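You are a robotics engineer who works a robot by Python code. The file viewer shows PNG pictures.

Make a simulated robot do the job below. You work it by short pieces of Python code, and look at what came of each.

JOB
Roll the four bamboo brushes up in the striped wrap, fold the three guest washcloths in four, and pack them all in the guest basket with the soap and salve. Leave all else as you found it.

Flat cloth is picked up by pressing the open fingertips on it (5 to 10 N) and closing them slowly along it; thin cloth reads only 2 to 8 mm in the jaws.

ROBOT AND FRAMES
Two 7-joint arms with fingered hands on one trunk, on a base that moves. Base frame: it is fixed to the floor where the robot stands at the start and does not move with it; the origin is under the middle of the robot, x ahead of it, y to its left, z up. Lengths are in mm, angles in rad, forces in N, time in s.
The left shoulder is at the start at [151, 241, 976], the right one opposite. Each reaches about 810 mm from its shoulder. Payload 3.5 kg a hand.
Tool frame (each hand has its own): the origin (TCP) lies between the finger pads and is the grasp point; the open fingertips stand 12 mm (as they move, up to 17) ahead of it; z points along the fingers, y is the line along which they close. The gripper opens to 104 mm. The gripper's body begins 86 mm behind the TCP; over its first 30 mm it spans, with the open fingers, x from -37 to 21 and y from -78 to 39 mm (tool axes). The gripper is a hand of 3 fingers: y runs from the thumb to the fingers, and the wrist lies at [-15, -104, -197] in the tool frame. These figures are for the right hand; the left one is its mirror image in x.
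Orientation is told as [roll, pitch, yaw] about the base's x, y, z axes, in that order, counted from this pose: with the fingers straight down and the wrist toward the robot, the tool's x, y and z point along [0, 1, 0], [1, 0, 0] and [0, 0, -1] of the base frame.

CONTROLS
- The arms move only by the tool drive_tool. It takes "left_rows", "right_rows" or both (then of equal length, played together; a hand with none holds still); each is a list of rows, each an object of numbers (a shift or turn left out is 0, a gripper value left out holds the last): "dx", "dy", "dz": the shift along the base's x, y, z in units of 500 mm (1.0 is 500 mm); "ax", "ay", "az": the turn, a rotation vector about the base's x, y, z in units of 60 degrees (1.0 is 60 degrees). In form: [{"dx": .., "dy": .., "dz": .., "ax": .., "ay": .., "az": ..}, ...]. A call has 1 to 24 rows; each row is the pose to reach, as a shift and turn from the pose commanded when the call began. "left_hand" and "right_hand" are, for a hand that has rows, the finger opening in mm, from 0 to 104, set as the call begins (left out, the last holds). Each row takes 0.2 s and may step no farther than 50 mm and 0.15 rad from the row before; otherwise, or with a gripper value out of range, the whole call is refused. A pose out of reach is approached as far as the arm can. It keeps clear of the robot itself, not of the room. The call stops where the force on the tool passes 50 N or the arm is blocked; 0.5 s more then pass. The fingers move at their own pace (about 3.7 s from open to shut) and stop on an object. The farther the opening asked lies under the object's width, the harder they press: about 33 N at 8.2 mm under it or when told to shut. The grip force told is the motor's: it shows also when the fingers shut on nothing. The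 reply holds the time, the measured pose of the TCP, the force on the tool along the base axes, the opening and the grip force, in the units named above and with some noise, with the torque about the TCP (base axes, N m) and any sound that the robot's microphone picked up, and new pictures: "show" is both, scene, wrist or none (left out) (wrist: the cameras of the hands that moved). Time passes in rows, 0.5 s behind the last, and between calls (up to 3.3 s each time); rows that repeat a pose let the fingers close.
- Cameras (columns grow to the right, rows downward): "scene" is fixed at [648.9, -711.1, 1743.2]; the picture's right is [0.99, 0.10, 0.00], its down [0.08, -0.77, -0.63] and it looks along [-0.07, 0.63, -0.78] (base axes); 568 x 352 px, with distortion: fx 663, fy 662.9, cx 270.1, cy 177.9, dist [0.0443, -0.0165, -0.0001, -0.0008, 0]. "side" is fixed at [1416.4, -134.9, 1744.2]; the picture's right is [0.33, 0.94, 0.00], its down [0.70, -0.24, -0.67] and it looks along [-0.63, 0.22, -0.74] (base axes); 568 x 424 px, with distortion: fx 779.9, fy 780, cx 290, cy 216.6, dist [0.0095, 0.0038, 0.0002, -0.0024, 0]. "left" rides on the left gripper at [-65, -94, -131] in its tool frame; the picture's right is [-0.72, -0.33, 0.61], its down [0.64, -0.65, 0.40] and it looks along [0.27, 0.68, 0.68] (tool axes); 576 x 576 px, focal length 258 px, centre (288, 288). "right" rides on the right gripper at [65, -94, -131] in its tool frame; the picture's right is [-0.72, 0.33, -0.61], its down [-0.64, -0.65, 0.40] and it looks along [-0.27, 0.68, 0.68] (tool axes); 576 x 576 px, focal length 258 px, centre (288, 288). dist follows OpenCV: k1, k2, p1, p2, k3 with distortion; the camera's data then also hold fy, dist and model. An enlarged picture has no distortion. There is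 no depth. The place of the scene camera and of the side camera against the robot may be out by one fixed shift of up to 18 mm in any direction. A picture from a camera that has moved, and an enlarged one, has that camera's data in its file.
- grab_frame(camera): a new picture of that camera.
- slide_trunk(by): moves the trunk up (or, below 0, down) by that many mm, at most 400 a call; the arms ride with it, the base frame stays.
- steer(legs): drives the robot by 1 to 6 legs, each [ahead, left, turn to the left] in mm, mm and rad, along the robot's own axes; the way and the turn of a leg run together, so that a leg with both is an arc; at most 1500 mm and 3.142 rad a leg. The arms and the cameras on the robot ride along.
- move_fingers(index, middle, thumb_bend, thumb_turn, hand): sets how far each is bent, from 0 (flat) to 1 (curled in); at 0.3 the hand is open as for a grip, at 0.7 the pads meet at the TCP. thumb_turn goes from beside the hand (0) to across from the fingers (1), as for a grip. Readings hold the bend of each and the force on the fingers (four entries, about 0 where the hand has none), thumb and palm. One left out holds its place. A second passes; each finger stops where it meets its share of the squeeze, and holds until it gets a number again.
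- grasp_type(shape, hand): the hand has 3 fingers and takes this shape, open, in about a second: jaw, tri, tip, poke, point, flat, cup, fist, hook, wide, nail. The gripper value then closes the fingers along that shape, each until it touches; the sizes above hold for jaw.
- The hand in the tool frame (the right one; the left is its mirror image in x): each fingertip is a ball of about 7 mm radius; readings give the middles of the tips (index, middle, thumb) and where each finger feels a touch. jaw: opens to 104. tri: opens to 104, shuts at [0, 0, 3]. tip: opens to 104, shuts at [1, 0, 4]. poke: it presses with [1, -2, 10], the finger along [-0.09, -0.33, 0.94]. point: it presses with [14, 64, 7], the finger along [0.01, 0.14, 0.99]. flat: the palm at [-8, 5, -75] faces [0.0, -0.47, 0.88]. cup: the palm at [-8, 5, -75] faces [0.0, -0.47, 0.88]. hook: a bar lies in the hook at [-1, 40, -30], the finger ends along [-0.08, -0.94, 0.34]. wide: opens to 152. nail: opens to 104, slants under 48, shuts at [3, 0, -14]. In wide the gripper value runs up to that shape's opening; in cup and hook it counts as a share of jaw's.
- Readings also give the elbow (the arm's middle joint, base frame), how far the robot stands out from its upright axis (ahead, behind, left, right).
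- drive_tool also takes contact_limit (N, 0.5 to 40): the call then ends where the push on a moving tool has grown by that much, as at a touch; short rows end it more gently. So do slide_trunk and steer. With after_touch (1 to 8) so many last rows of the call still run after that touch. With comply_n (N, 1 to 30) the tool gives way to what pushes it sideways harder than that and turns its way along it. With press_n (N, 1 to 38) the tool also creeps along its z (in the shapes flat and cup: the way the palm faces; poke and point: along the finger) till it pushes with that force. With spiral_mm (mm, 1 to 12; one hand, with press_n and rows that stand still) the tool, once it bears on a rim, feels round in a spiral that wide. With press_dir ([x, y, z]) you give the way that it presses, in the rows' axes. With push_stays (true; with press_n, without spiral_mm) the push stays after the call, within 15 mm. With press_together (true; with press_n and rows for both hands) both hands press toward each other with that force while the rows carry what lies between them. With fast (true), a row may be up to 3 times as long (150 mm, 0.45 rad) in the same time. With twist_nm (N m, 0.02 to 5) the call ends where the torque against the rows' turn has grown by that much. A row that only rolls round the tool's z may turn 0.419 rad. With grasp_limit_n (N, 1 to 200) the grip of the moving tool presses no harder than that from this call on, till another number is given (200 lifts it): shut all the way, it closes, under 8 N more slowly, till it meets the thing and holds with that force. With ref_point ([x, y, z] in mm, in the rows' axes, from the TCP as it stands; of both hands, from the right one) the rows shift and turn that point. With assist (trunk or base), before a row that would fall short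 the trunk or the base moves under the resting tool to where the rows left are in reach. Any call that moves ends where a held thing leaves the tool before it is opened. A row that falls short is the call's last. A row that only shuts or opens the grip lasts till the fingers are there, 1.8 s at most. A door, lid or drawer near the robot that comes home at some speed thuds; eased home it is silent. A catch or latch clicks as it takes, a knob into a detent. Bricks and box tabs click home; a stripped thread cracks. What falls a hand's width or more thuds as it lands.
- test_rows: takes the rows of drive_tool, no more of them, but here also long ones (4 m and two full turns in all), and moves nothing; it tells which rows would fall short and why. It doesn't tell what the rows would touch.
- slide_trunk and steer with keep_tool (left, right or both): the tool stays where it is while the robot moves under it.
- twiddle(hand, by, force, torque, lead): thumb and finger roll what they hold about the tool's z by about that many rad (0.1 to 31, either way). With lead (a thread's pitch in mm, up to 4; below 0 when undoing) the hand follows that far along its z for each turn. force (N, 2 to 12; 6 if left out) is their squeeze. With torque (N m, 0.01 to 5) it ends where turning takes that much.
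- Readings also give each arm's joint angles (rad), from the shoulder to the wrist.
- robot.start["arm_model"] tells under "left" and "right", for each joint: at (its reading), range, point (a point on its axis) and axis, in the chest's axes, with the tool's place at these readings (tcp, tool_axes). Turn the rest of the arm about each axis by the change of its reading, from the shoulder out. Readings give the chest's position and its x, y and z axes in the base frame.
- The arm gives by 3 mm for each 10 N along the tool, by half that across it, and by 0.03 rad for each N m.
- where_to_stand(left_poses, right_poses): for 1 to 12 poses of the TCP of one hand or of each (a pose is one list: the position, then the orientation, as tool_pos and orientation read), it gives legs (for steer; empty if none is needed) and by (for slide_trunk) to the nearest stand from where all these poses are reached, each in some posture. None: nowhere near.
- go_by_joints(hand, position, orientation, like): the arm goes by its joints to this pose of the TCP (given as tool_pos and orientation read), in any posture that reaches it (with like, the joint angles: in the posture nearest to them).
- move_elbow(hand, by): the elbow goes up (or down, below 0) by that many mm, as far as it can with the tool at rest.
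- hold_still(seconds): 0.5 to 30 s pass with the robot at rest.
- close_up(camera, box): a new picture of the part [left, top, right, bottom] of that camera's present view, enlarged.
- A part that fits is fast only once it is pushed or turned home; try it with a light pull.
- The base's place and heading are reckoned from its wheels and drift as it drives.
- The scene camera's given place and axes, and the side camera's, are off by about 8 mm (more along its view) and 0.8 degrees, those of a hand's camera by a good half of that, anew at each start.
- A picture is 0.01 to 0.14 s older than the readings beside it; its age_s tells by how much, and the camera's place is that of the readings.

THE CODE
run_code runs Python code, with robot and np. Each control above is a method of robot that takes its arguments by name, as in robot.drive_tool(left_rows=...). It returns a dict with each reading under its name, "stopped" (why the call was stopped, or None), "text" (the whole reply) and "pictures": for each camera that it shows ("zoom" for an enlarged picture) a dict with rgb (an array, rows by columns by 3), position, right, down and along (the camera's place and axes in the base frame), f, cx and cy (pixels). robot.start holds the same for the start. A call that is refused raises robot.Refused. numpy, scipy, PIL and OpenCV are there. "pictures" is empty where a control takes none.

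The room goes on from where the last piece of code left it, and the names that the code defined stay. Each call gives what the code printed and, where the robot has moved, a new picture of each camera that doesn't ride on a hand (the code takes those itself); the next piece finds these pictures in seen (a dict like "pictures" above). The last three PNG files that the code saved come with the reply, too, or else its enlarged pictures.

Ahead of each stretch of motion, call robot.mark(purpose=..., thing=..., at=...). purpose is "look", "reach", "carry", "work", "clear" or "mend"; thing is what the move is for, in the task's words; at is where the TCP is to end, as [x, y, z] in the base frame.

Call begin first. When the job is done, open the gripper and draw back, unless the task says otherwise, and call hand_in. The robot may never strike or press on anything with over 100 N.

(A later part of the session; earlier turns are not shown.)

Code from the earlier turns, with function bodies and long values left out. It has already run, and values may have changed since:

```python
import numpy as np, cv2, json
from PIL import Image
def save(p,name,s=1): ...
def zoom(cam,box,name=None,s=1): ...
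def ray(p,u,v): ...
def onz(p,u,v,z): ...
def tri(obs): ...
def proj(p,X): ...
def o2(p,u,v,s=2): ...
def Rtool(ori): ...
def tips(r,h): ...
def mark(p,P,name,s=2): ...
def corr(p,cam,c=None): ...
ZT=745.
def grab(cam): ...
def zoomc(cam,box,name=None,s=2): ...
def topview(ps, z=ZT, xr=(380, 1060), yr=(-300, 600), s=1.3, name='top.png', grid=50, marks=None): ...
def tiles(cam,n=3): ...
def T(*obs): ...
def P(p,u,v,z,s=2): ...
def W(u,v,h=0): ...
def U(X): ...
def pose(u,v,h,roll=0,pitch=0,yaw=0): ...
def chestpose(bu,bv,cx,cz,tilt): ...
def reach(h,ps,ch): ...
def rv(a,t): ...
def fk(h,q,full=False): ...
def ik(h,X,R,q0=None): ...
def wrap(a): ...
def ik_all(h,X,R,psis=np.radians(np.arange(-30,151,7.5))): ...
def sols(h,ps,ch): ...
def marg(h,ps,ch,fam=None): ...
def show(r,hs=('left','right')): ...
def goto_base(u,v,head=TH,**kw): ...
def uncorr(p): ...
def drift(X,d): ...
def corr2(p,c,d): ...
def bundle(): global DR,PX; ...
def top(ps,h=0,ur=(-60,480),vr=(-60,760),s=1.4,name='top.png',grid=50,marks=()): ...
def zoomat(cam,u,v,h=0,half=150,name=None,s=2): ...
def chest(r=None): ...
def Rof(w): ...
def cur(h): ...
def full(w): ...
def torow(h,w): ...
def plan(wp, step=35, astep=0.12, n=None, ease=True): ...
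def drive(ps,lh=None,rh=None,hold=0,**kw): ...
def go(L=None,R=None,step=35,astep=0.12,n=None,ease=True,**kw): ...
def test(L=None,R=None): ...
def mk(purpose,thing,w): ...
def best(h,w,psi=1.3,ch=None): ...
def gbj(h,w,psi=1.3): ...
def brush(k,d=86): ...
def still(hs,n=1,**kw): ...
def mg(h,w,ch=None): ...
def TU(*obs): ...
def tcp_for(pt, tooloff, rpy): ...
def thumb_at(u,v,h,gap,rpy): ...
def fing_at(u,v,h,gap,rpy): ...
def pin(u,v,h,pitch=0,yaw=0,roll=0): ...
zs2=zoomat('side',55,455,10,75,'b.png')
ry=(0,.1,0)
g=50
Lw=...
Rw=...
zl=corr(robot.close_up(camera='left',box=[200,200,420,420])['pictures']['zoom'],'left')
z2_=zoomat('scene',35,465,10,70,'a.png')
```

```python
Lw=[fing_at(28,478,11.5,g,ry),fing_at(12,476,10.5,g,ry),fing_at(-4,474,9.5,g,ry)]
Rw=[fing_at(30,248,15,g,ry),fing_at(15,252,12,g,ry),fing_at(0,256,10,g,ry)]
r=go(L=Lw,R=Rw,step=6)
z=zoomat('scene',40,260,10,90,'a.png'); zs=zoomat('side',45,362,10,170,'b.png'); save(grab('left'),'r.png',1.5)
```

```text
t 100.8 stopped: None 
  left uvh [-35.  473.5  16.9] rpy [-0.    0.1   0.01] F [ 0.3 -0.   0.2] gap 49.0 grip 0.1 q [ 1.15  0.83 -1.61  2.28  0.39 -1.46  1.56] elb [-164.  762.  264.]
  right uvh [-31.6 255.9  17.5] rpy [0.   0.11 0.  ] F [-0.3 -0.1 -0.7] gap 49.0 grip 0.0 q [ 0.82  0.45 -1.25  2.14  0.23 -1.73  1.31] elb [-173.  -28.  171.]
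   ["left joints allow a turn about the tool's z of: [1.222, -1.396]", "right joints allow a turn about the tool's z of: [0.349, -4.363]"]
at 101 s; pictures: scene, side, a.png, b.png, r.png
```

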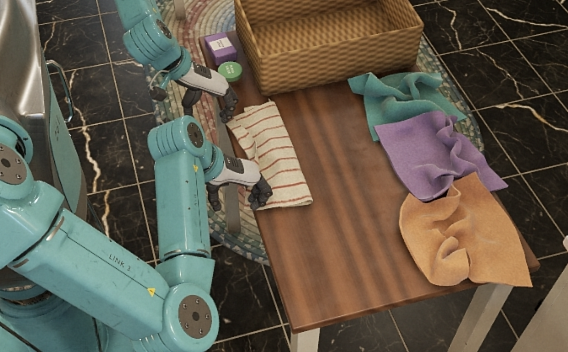

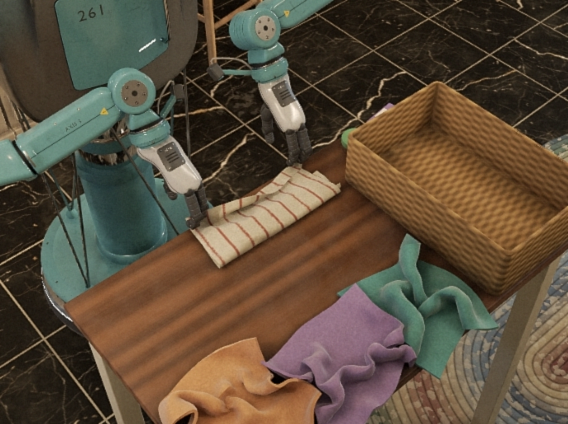

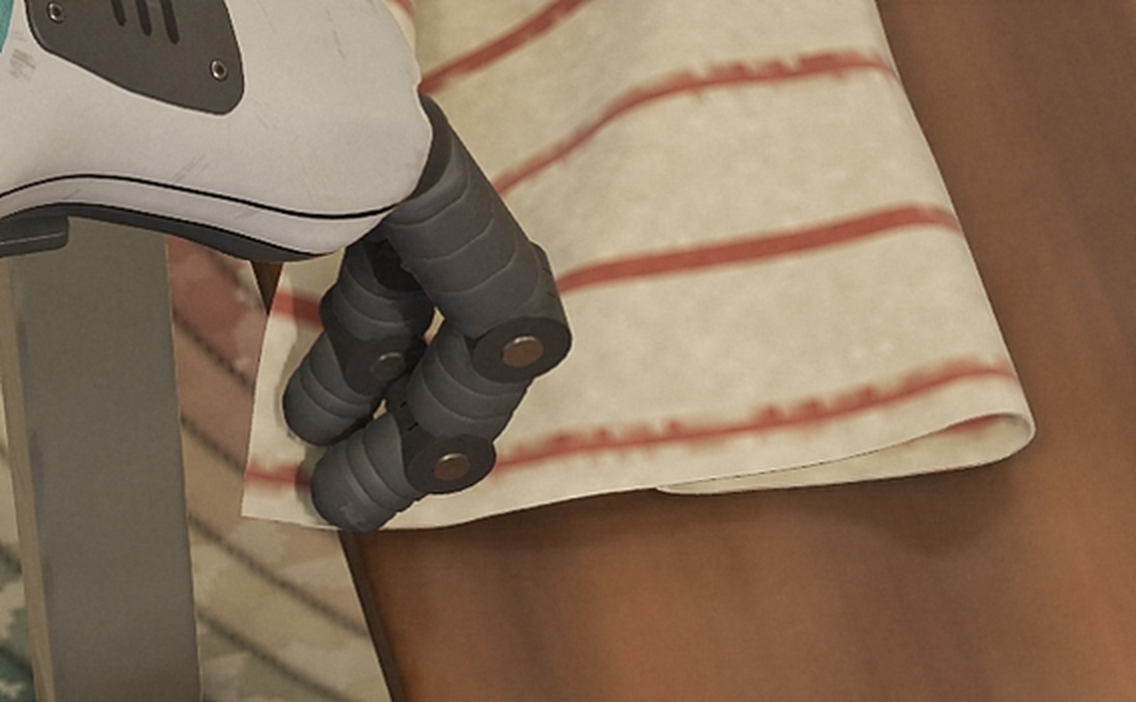

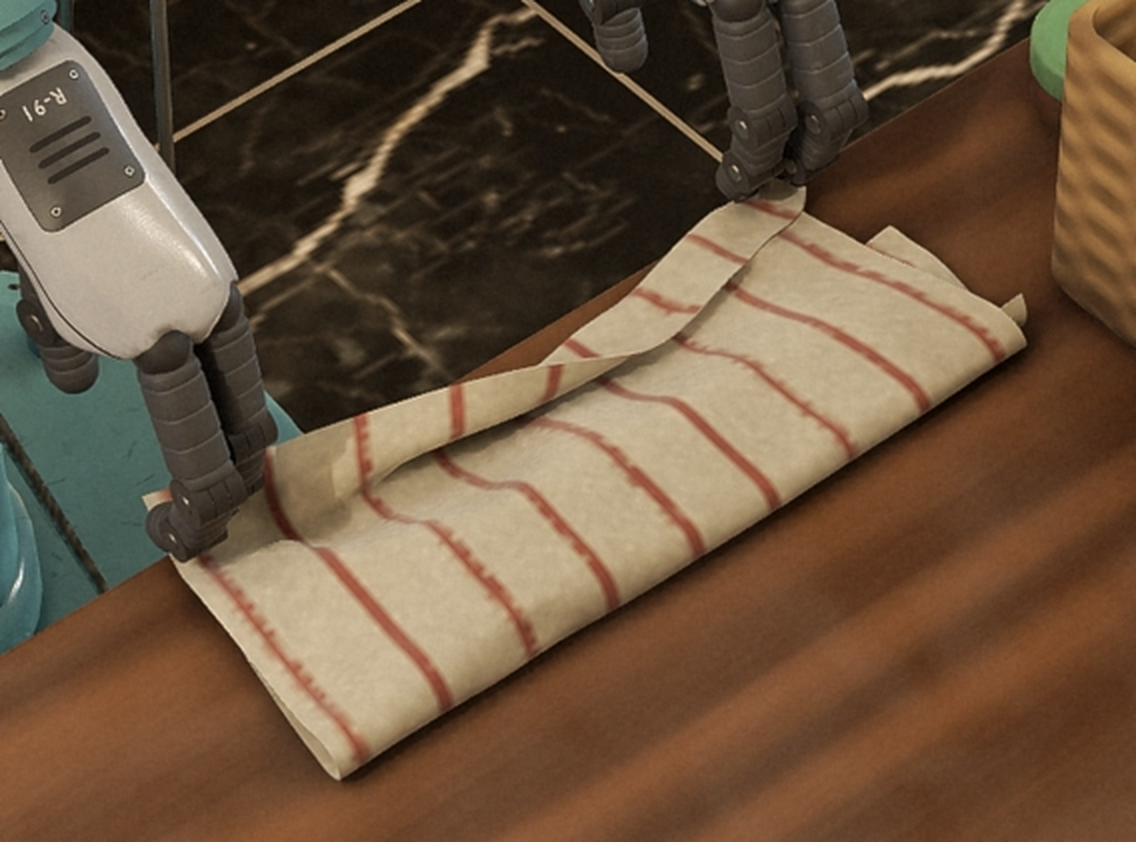

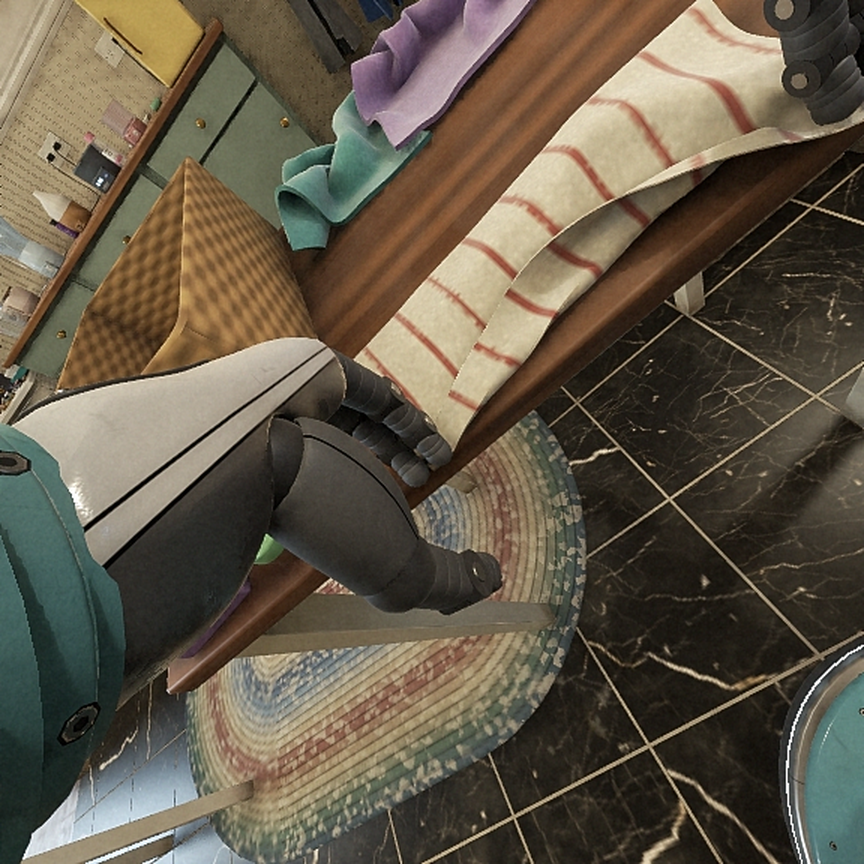

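```python
Lp=grab('left')
for n_,a,b in [(4,(456,386),(700,158)),(5,(556,367),(620,196)),(6,(640,352),(551,243)),(7,(697,310),(507,291)),(8,(745,262),(476,346)),(9,(797,215),(451,395))]:
    print(n_,TU((zs,*a),(Lp,*b,1.5)))
for n_,a,b in [(6,(567,343),(600,272)),(7,(635,292),(556,315)),(8,(687,238),(518,364)),(9,(745,203),(476,408))]:
    print('crease',n_,TU((zs,*a),(Lp,*b,1.5)))
```

```text
4 (array([ 15.5, 323.2,  29.3]), [14.4, 14.4])
5 (array([ 30.9, 347.9,  29.9]), [15.6, 15.6])
6 (array([ 42.8, 374.2,  25.8]), [13.2, 13.2])
7 (array([ 40.9, 401.1,  23.6]), [11.3, 11.3])
8 (array([ 32.2, 429.3,  18.4]), [10.6, 10.6])
9 (array([ 24.1, 456.9,  12.9]), [11.8, 11.8])
crease 6 (array([ 16.9, 368. ,  15.5]), [11.8, 11.8])
crease 7 (array([ 15.3, 394.8,  16.4]), [13.2, 13.2])
crease 8 (array([  8.8, 421.9,  15.6]), [13.2, 13.2])
crease 9 (array([  7.5, 449.7,  11.4]), [11.5, 11.5])
at 101 s; pictures: none, as the robot has not moved
```

```python
for n_,a,b in [(3,(361,418),(700,158)),(4,(456,386),(612,199)),(5,(556,367),(551,243)),(6,(607,358),(507,291)),(7,(697,310),(476,346)),(8,(745,262),(451,395))]:
    print(n_,TU((zs,*a),(Lp,*b,1.5)))
for n_,a,b in [(6,(567,343),(556,315)),(7,(635,292),(518,364)),(8,(687,238),(476,408))]:
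    print('crease',n_,TU((zs,*a),(Lp,*b,1.5)))
z2_=zoomat('scene',35,430,10,90,'a.png')
```

```text
3 (array([ 12.3, 307.5,  24. ]), [0.2, 0.2])
4 (array([ 24.3, 336. ,  28.3]), [1.1, 1.1])
5 (array([ 34.8, 363.8,  25.4]), [0.5, 0.5])
6 (array([ 36.9, 387.2,  17.9]), [4.1, 4.1])
7 (array([ 33.1, 420.6,  10.8]), [0.5, 0.5])
8 (array([ 23.4, 447.9,   6.3]), [1.0, 1.0])
crease 6 (array([ 15.3, 382.7,   7.6]), [0.8, 0.8])
crease 7 (array([ 10.4, 412.2,   5.6]), [2.3, 2.3])
crease 8 (array([  4.4, 440.3,   7.5]), [0.8, 0.8])
at 101 s; pictures: a.png
```

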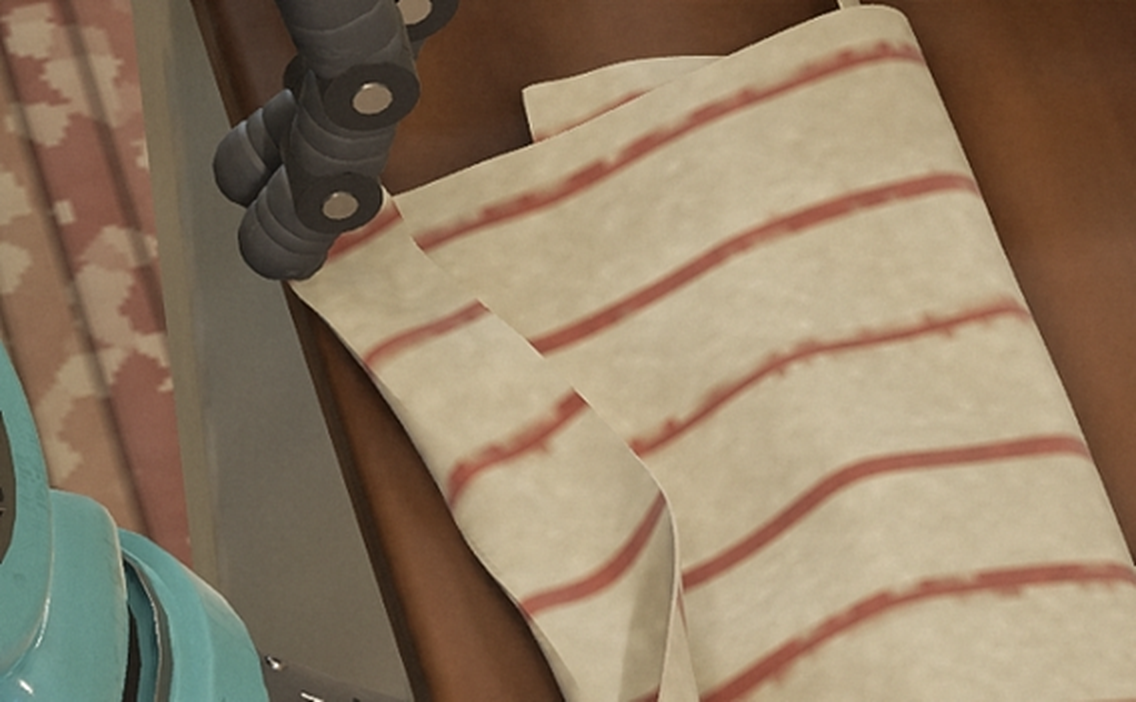

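```python
mk('mend','striped wrap',fing_at(-8,478,11,g,ry))
Lw=[(-32,490,60,0,.1,0),(-15,540,100,0,.1,0),(0,590,125,0,.1,0),(8,630,135,0,.1,0),(10,660,138,0,.1,0),(10,680,138,0,.1,0)]
Rw=[fing_at(4,272,13,g,ry),fing_at(11,320,14,g,ry),fing_at(12,365,14,g,ry),fing_at(7,405,13,g,ry),fing_at(-1,442,12,g,ry),fing_at(-8,474,11,g,ry)]
test(L=Lw,R=Rw)
```

```text
every row is in reach
left fingertips at the last pose, as now bent (base frame): [[415.0, 406.0, 876.0], [409.0, 422.0, 876.0], [354.0, 389.0, 883.0]]
right fingertips at the last pose, as now bent (base frame): [[440.0, 208.0, 756.0], [446.0, 192.0, 756.0], [382.0, 179.0, 763.0]]
at 101 s; pictures: scene, side
```

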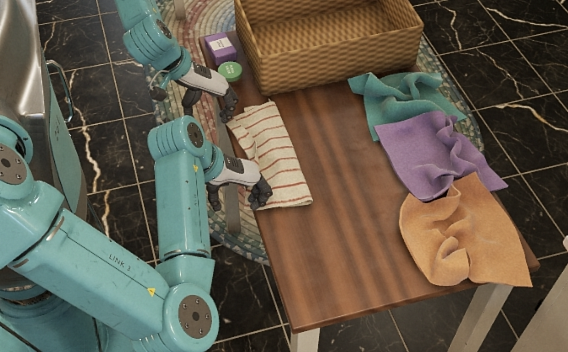

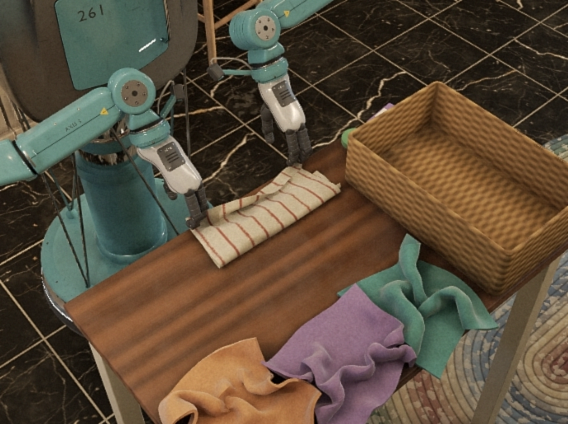

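```python
r=go(L=Lw,R=Rw,step=[25,22,18,15,13,13])
z=zoomat('scene',40,360,10,170,'a.png'); zs=zoomat('side',45,362,10,170,'b.png'); save(grab('left'),'l.png',1.5)
```

```text
t 104.9 stopped: None 
  left uvh [  9.5 680.  138.1] rpy [-0.   0.1 -0. ] F [-0.3 -0.2  0.3] gap 49.0 grip 0.1 q [ 1.38  1.5  -1.37  2.22  1.04 -1.06  0.86] elb [-299.  858.  381.]
  right uvh [-39.6 474.   18.2] rpy [-0.   0.1 -0. ] F [-0.  -0.3 -0.7] gap 49.0 grip 0.1 q [ 1.08 -0.24 -1.54  1.45  0.34 -1.7   1.58] elb [-126.  179.  215.]
   ["left joints allow a turn about the tool's z of: [3.665, -2.094]", "right joints allow a turn about the tool's z of: [0.349, -2.443]"]
at 105 s; pictures: scene, side, a.png, b.png, l.png
```

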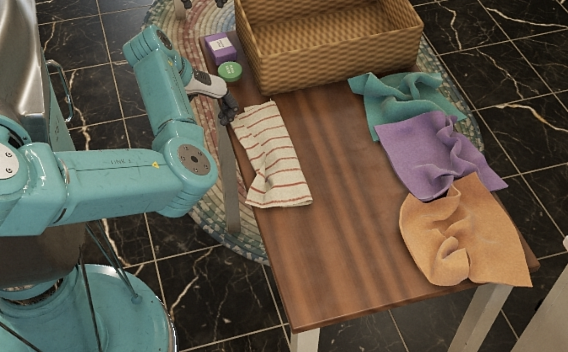

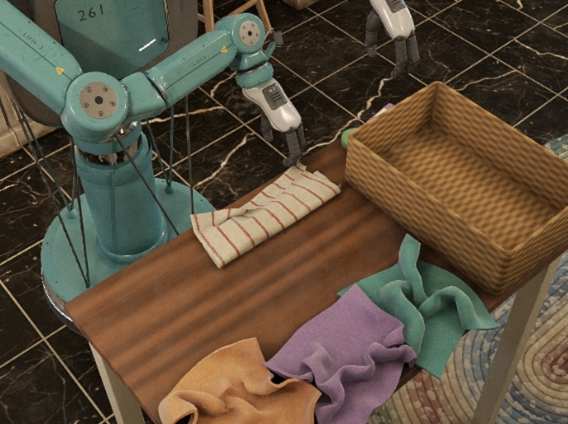

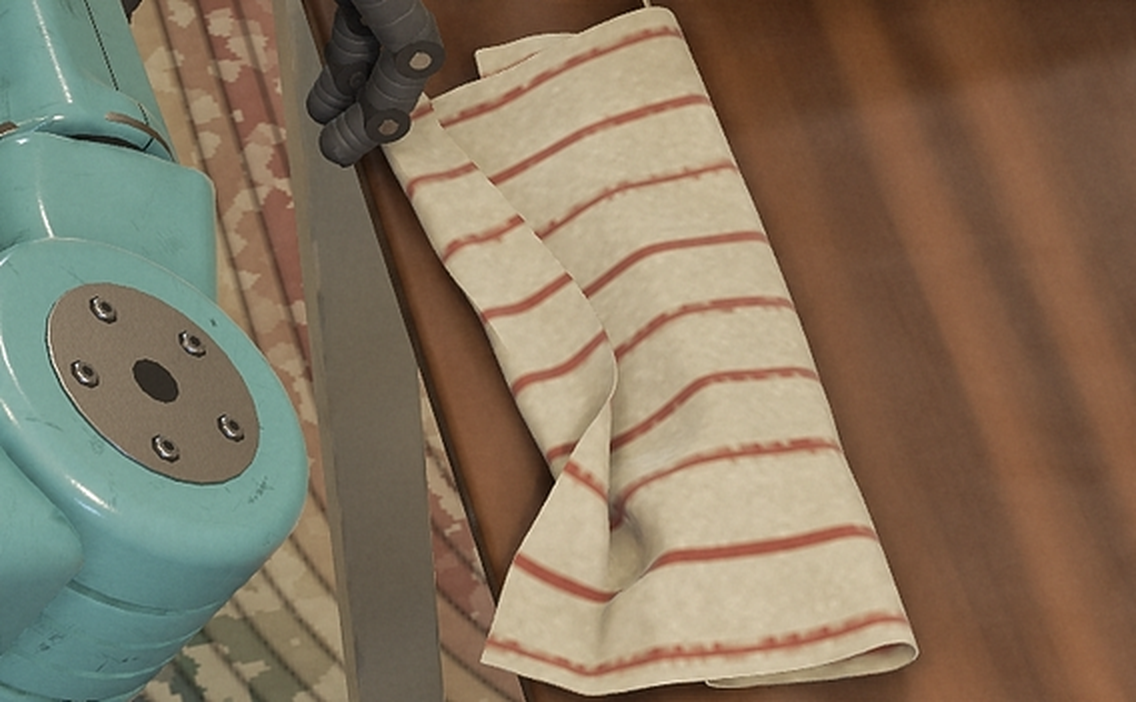

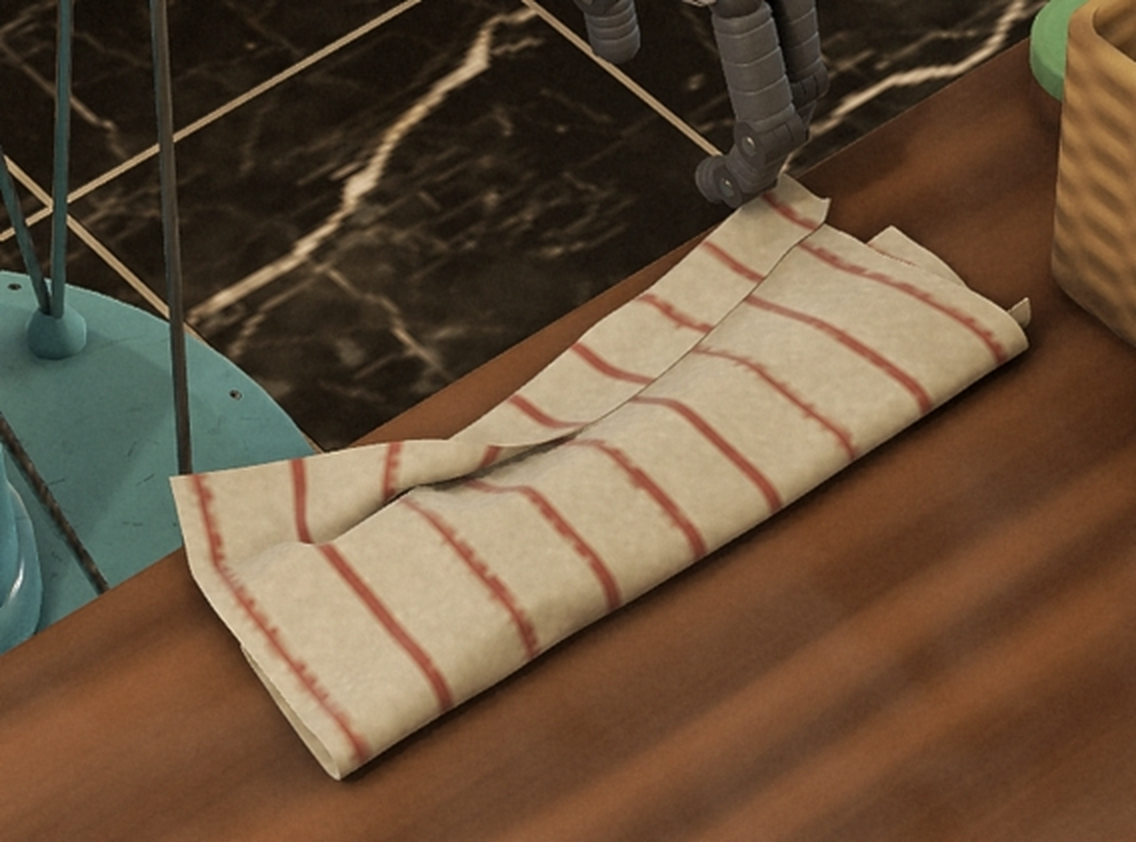

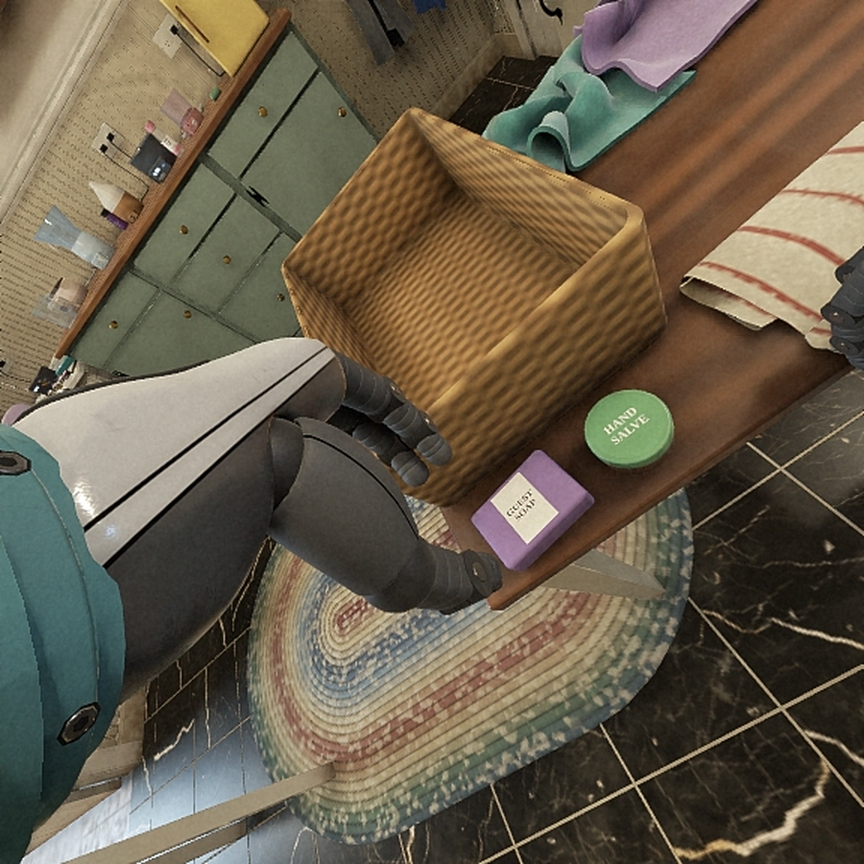

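```python
for n_,a,b in [('c1',(171,477),(481,662)),('h2',(297,459),(520,557)),('h3',(396,442),(568,464)),('h5',(574,425),(603,336)),('h6',(648,381),(569,277)),('h7',(711,327),(520,219)),('h8',(762,279),(474,167)),('corner',(830,199),(423,93))]:
    print(n_,TU((zs,*a),(z,*b)))
for n_,a,b in [(1,(218,567),(590,668)),(2,(303,537),(607,596)),(5,(513,397),(517,390)),(6,(576,344),(483,316)),(7,(643,296),(446,253)),(8,(706,242),(411,190))]:
    print('crease',n_,TU((zs,*a),(z,*b)))
```

```text
c1 (array([-13.6, 255.5,  12.7]), [0.5, 0.5])
h2 (array([  5.9, 287.7,  13.9]), [0.5, 0.5])
h3 (array([ 26.2, 310. ,  22.7]), [0.3, 0.3])
h5 (array([ 49.8, 359. ,  16.1]), [0.3, 0.3])
h6 (array([ 46.9, 389.8,  11. ]), [0.4, 0.4])
h7 (array([ 39.2, 421.1,   6.9]), [0.9, 0.9])
h8 (array([ 31.3, 448.7,   4. ]), [0.8, 0.8])
corner (array([ 22.6, 483.4,   7.8]), [2.9, 2.9])
crease 1 (array([ 16.9, 250.2,   3.9]), [0.6, 0.6])
crease 2 (array([ 27.3, 273. ,   7.3]), [1.1, 1.1])
crease 5 (array([ 21.7, 356.6,   5.2]), [1.3, 1.3])
crease 6 (array([ 18.6, 384.4,   8.2]), [0.6, 0.6])
crease 7 (array([ 14.2, 414.6,   5.7]), [0.7, 0.7])
crease 8 (array([  9.7, 443.6,   6.3]), [1.6, 1.6])
at 105 s; pictures: none, as the robot has not moved
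```

```python
print(cur('left'),cur('right'))
g=80; ry=(0,-.2,0)
A=[thumb_at(-45,440,45,g,(0,-.05,0)),thumb_at(20,320,52,g,ry),thumb_at(39,288,32,g,ry),thumb_at(39,288,14,g,ry)]
B=[thumb_at(38,320,13,g,ry),thumb_at(33,350,12.5,g,ry),thumb_at(27,385,12,g,ry)]
C=[thumb_at(22,415,11.5,g,ry),thumb_at(17,444,11,g,ry),thumb_at(10,466,11,g,ry),thumb_at(-6,470,10,g,ry)]
test(R=A+B+C)
mk('mend','striped wrap',C[-1])
r=go(R=A,step=[30,35,20,9],rh=g)
r=go(R=B,step=13)
z=zoomat('scene',40,360,10,170,'a.png'); zs=zoomat('side',45,362,10,170,'b.png'); save(grab('right'),'r.png',1.5)
```

```text
[  9.48 680.03 138.1   -0.     0.1   -0.  ] [-39.57 474.02  18.2   -0.     0.1   -0.  ]
every row is in reach
right fingertips at the last pose, as now bent (base frame): [[517.0, 234.0, 769.0], [523.0, 218.0, 769.0], [460.0, 205.0, 758.0]]
t 107.6 stopped: None 
  right uvh [ 85.6 287.9  26. ] rpy [ 0.  -0.2 -0. ] F [1.1 0.6 0.9] gap 79.7 grip 0.0 q [ 1.18  0.36 -1.58  1.82  0.14 -1.46  1.56] elb [-105.   -1.  233.]
   ["right joints allow a turn about the tool's z of: [1.92, -1.222]"]
t 109.9 stopped: None 
  right uvh [ 73.4 385.5  24.7] rpy [ 0.  -0.2 -0. ] F [-0.3 -0.6  0.3] gap 79.7 grip 0.0 q [ 1.16  0.05 -1.59  1.58  0.13 -1.53  1.58] elb [-99.  93. 224.]
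   ["right joints allow a turn about the tool's z of: [1.222, -1.396]"]
at 110 s; pictures: scene, side, a.png, b.png, r.png
```

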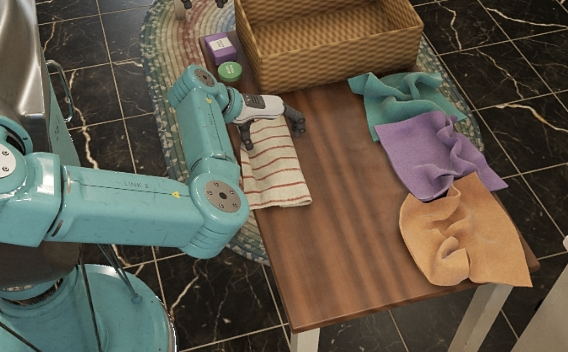

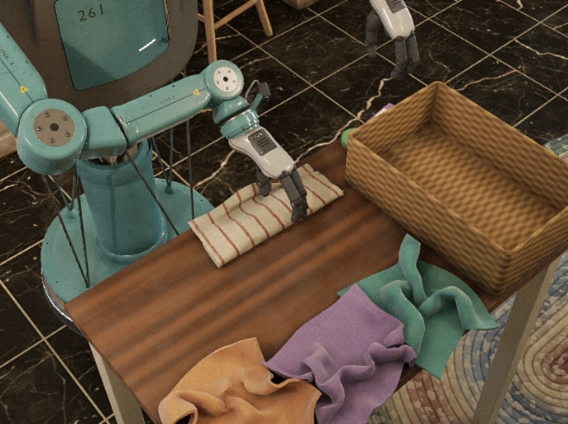

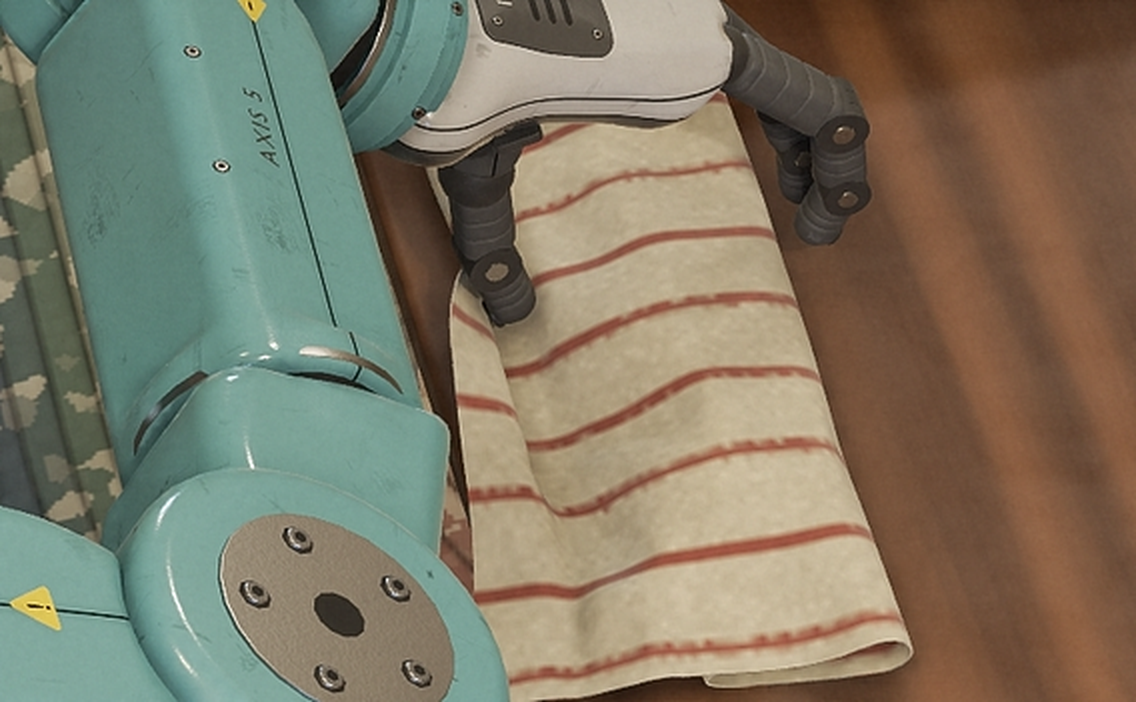

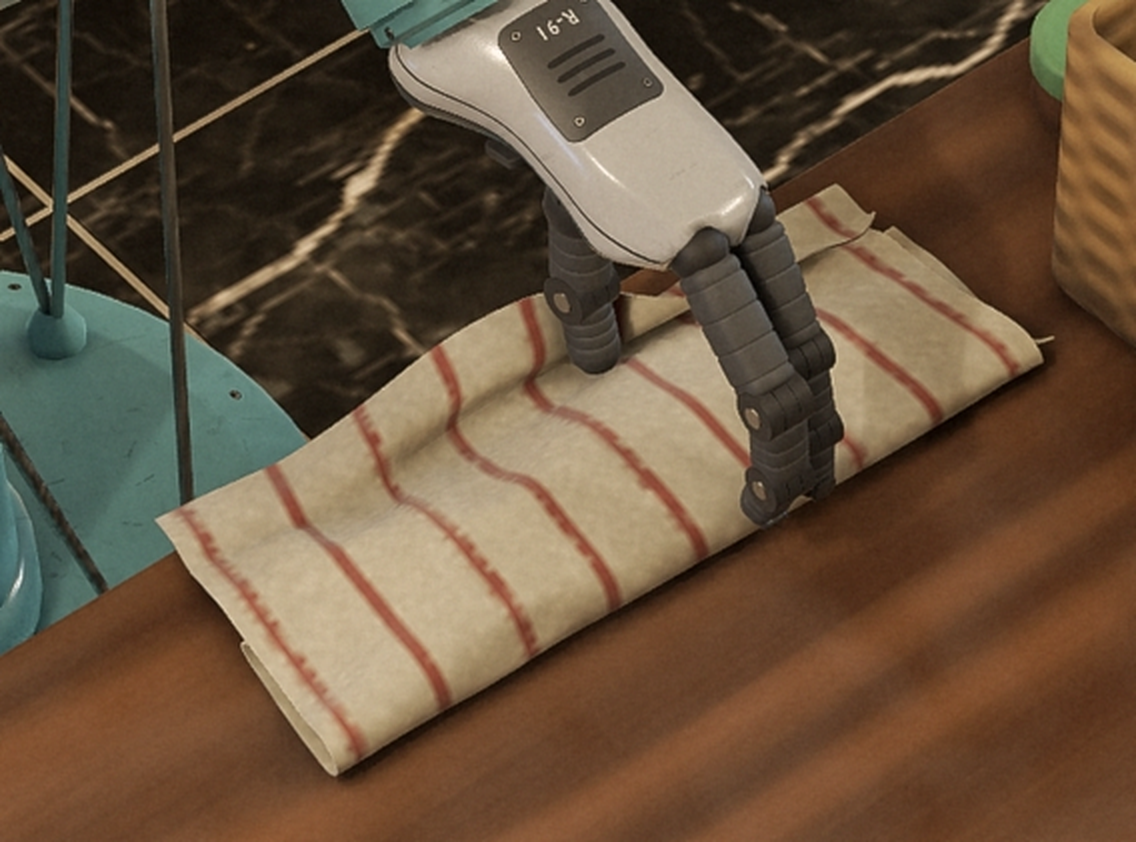

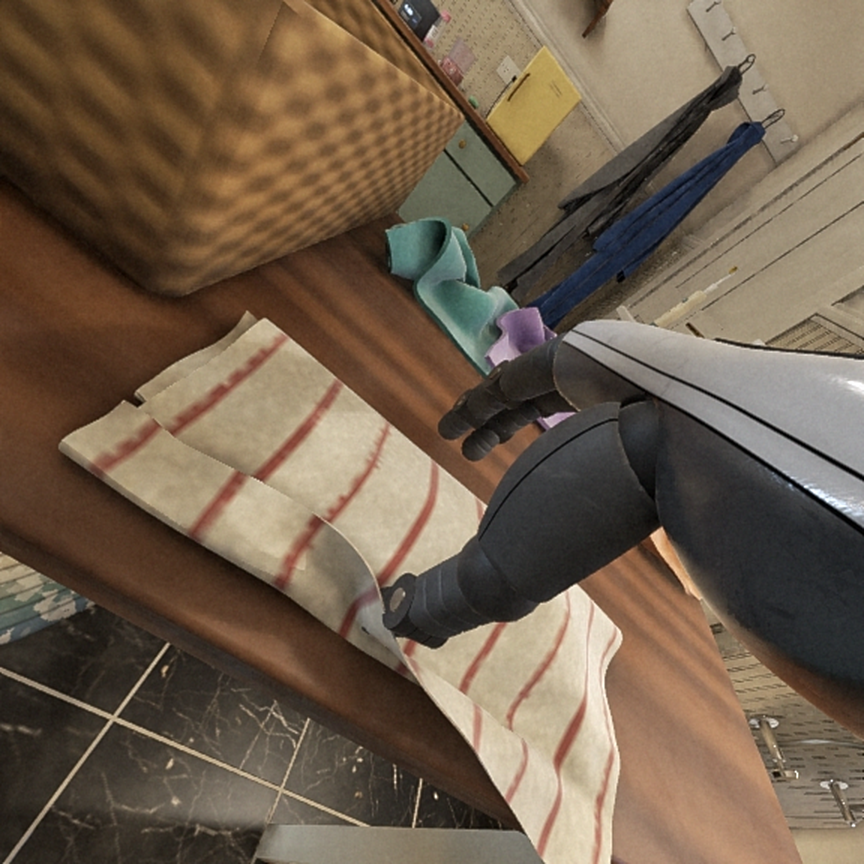

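```python
Rp=grab('right')
cs=[U(P(Rp,a,b,ZT+4,1.5)) for a,b in [(343,637),(280,585),(192,535),(92,470),(60,447)]]
print(np.round(cs,1))
C=[thumb_at(cs[1][0]+7,cs[1][1],11.5,g,ry),thumb_at(cs[2][0]+7,cs[2][1],11,g,ry),thumb_at(cs[3][0]+3,min(cs[3][1],474),11,g,ry),thumb_at(cs[3][0]-22,476,10,g,ry)]
print(np.round(C,1))
r=go(R=C,step=11)
z=zoomat('scene',40,400,10,150,'a.png'); zs=zoomat('side',45,362,10,170,'b.png'); save(grab('right'),'r.png',1.5)
```

```text
[[ 13.8 394.    4. ]
 [ 16.9 421.3   4. ]
 [ 15.2 451.7   4. ]
 [ 15.4 482.8   4. ]
 [ 16.  492.3   4. ]]
[[ 70.4 421.3  23.7   0.   -0.2   0. ]
 [ 68.7 451.7  23.2   0.   -0.2   0. ]
 [ 64.9 474.   23.2   0.   -0.2   0. ]
 [ 39.9 476.   22.2   0.   -0.2   0. ]]
t 112.8 stopped: None 
  right uvh [ 40.  475.2  22.1] rpy [ 0.  -0.2 -0. ] F [-0.1 -0.3  0.2] gap 79.7 grip 0.0 q [ 1.11 -0.25 -1.61  1.3   0.09 -1.55  1.61] elb [-122.  182.  222.]
   ["right joints allow a turn about the tool's z of: [0.349, -1.396]"]
at 113 s; pictures: scene, side, a.png, b.png, r.png
```

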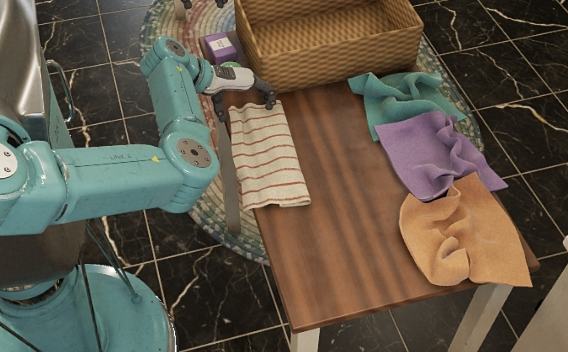

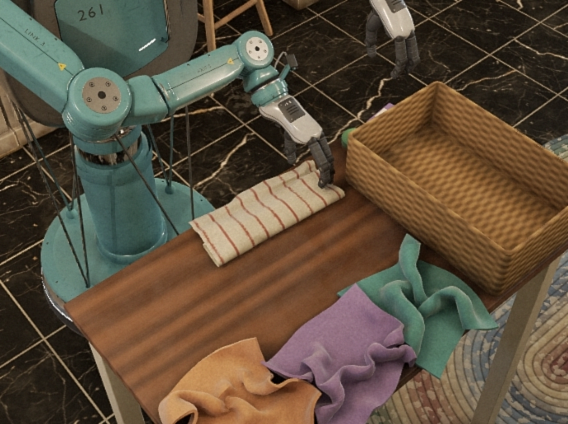

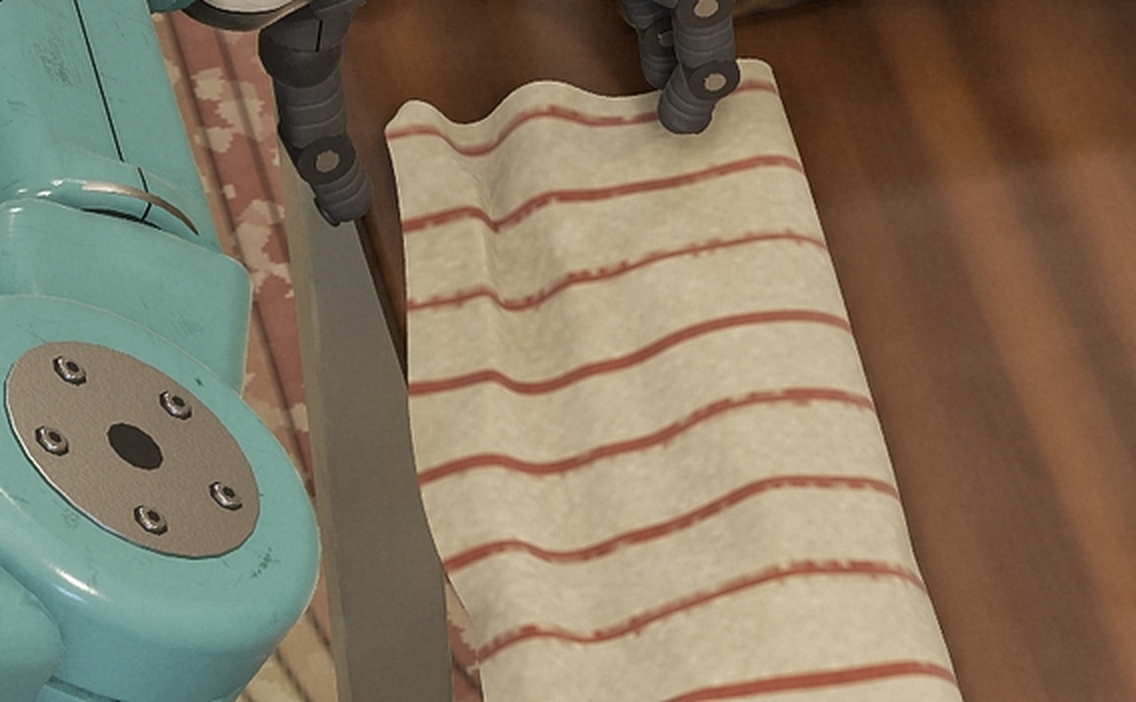

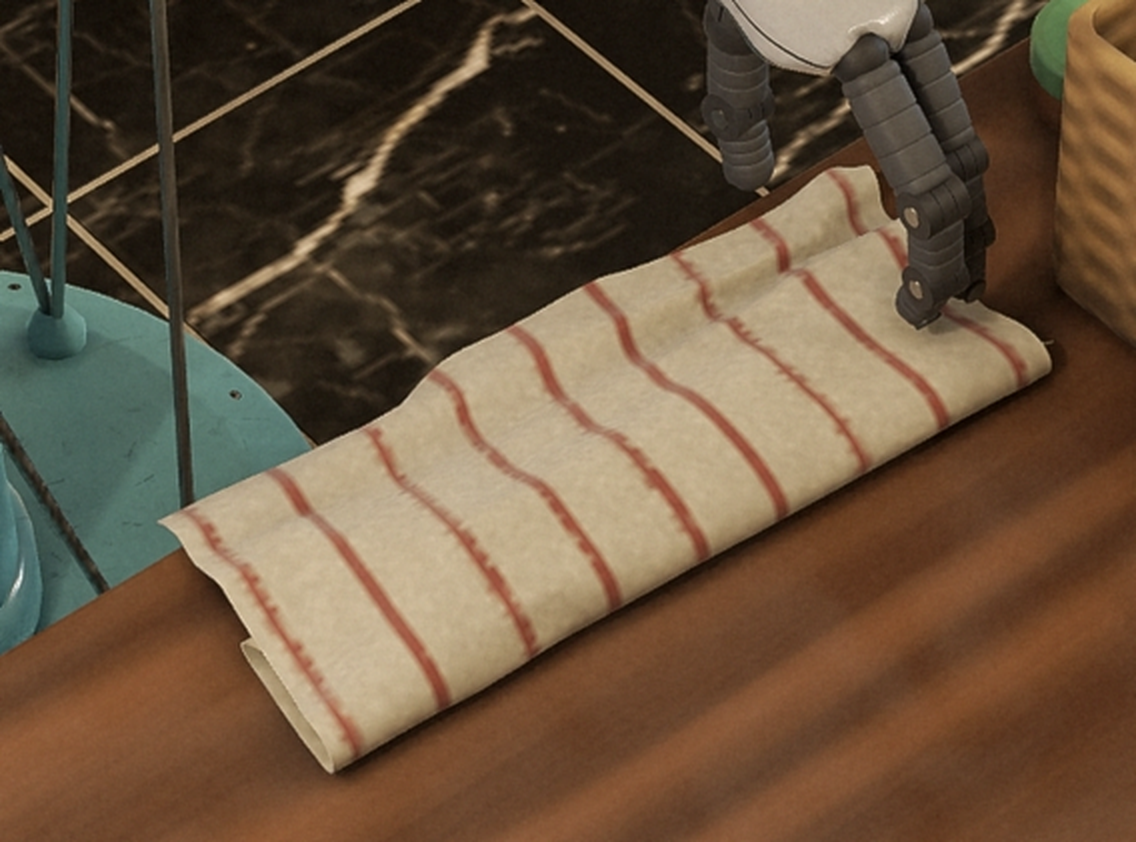

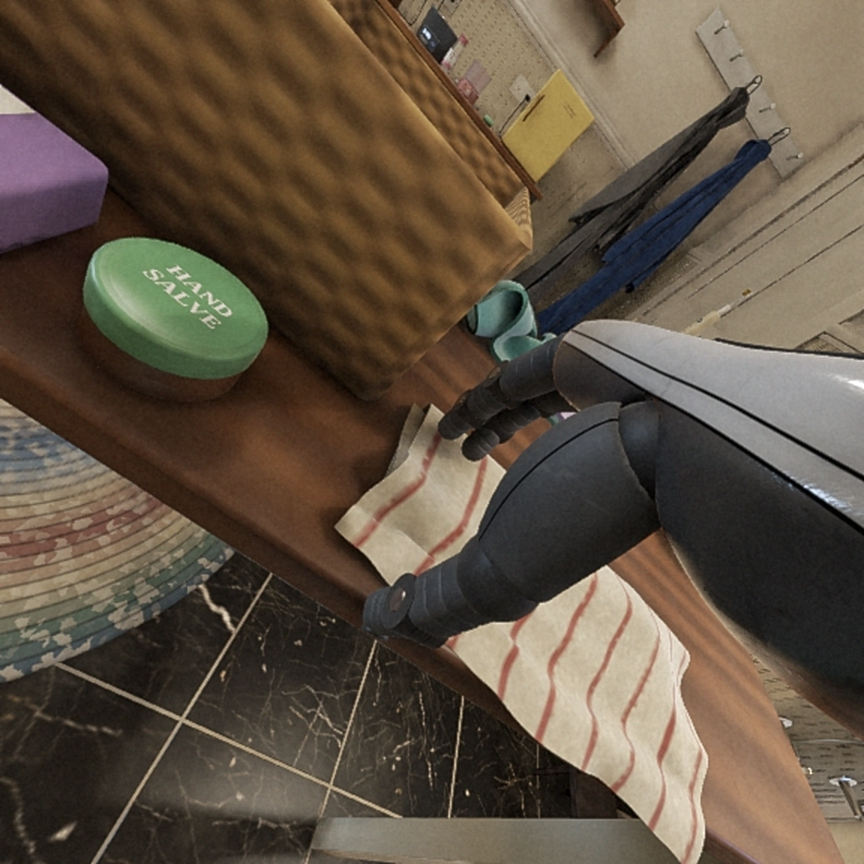

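```python
a=top([zs],h=10,ur=(-30,150),vr=(200,530),s=3,name=None,grid=25); b=top([z],h=10,ur=(-30,150),vr=(200,530),s=3,name=None,grid=25)
mk('reach','striped wrap',(84,357,15))
c=cur('right')
r=go(R=[(c[0]+4,c[1]-8,50,0,-.15,0),(78,375,62,0,-.03,0),(84,357,42),(84,357,15)],step=[15,30,20,10],rh=76)
print([U(t).round(1) for t in tips(r,'right')])
Image.fromarray(np.vstack([a,b])).save('c.png')
z=zoomat('scene',80,340,10,130,'a.png'); save(grab('right'),'r.png',1.5)
```

```text
t 115.3 stopped: None 
  right uvh [ 84.2 357.2  15. ] rpy [-0.    0.    0.01] F [-0.   0.2  0.7] gap 76.2 grip 0.0 q [ 1.17  0.12 -1.48  1.53  0.35 -1.45  1.42] elb [-94.  72. 229.]
   ["right joints allow a turn about the tool's z of: [1.222, -2.269]"]
[array([129.1, 363.6,  10.9]), array([129.4, 346.1,  11.3]), array([ 39.4, 356.5,  12.6])]
at 115 s; pictures: scene, side, c.png, a.png, r.png
```

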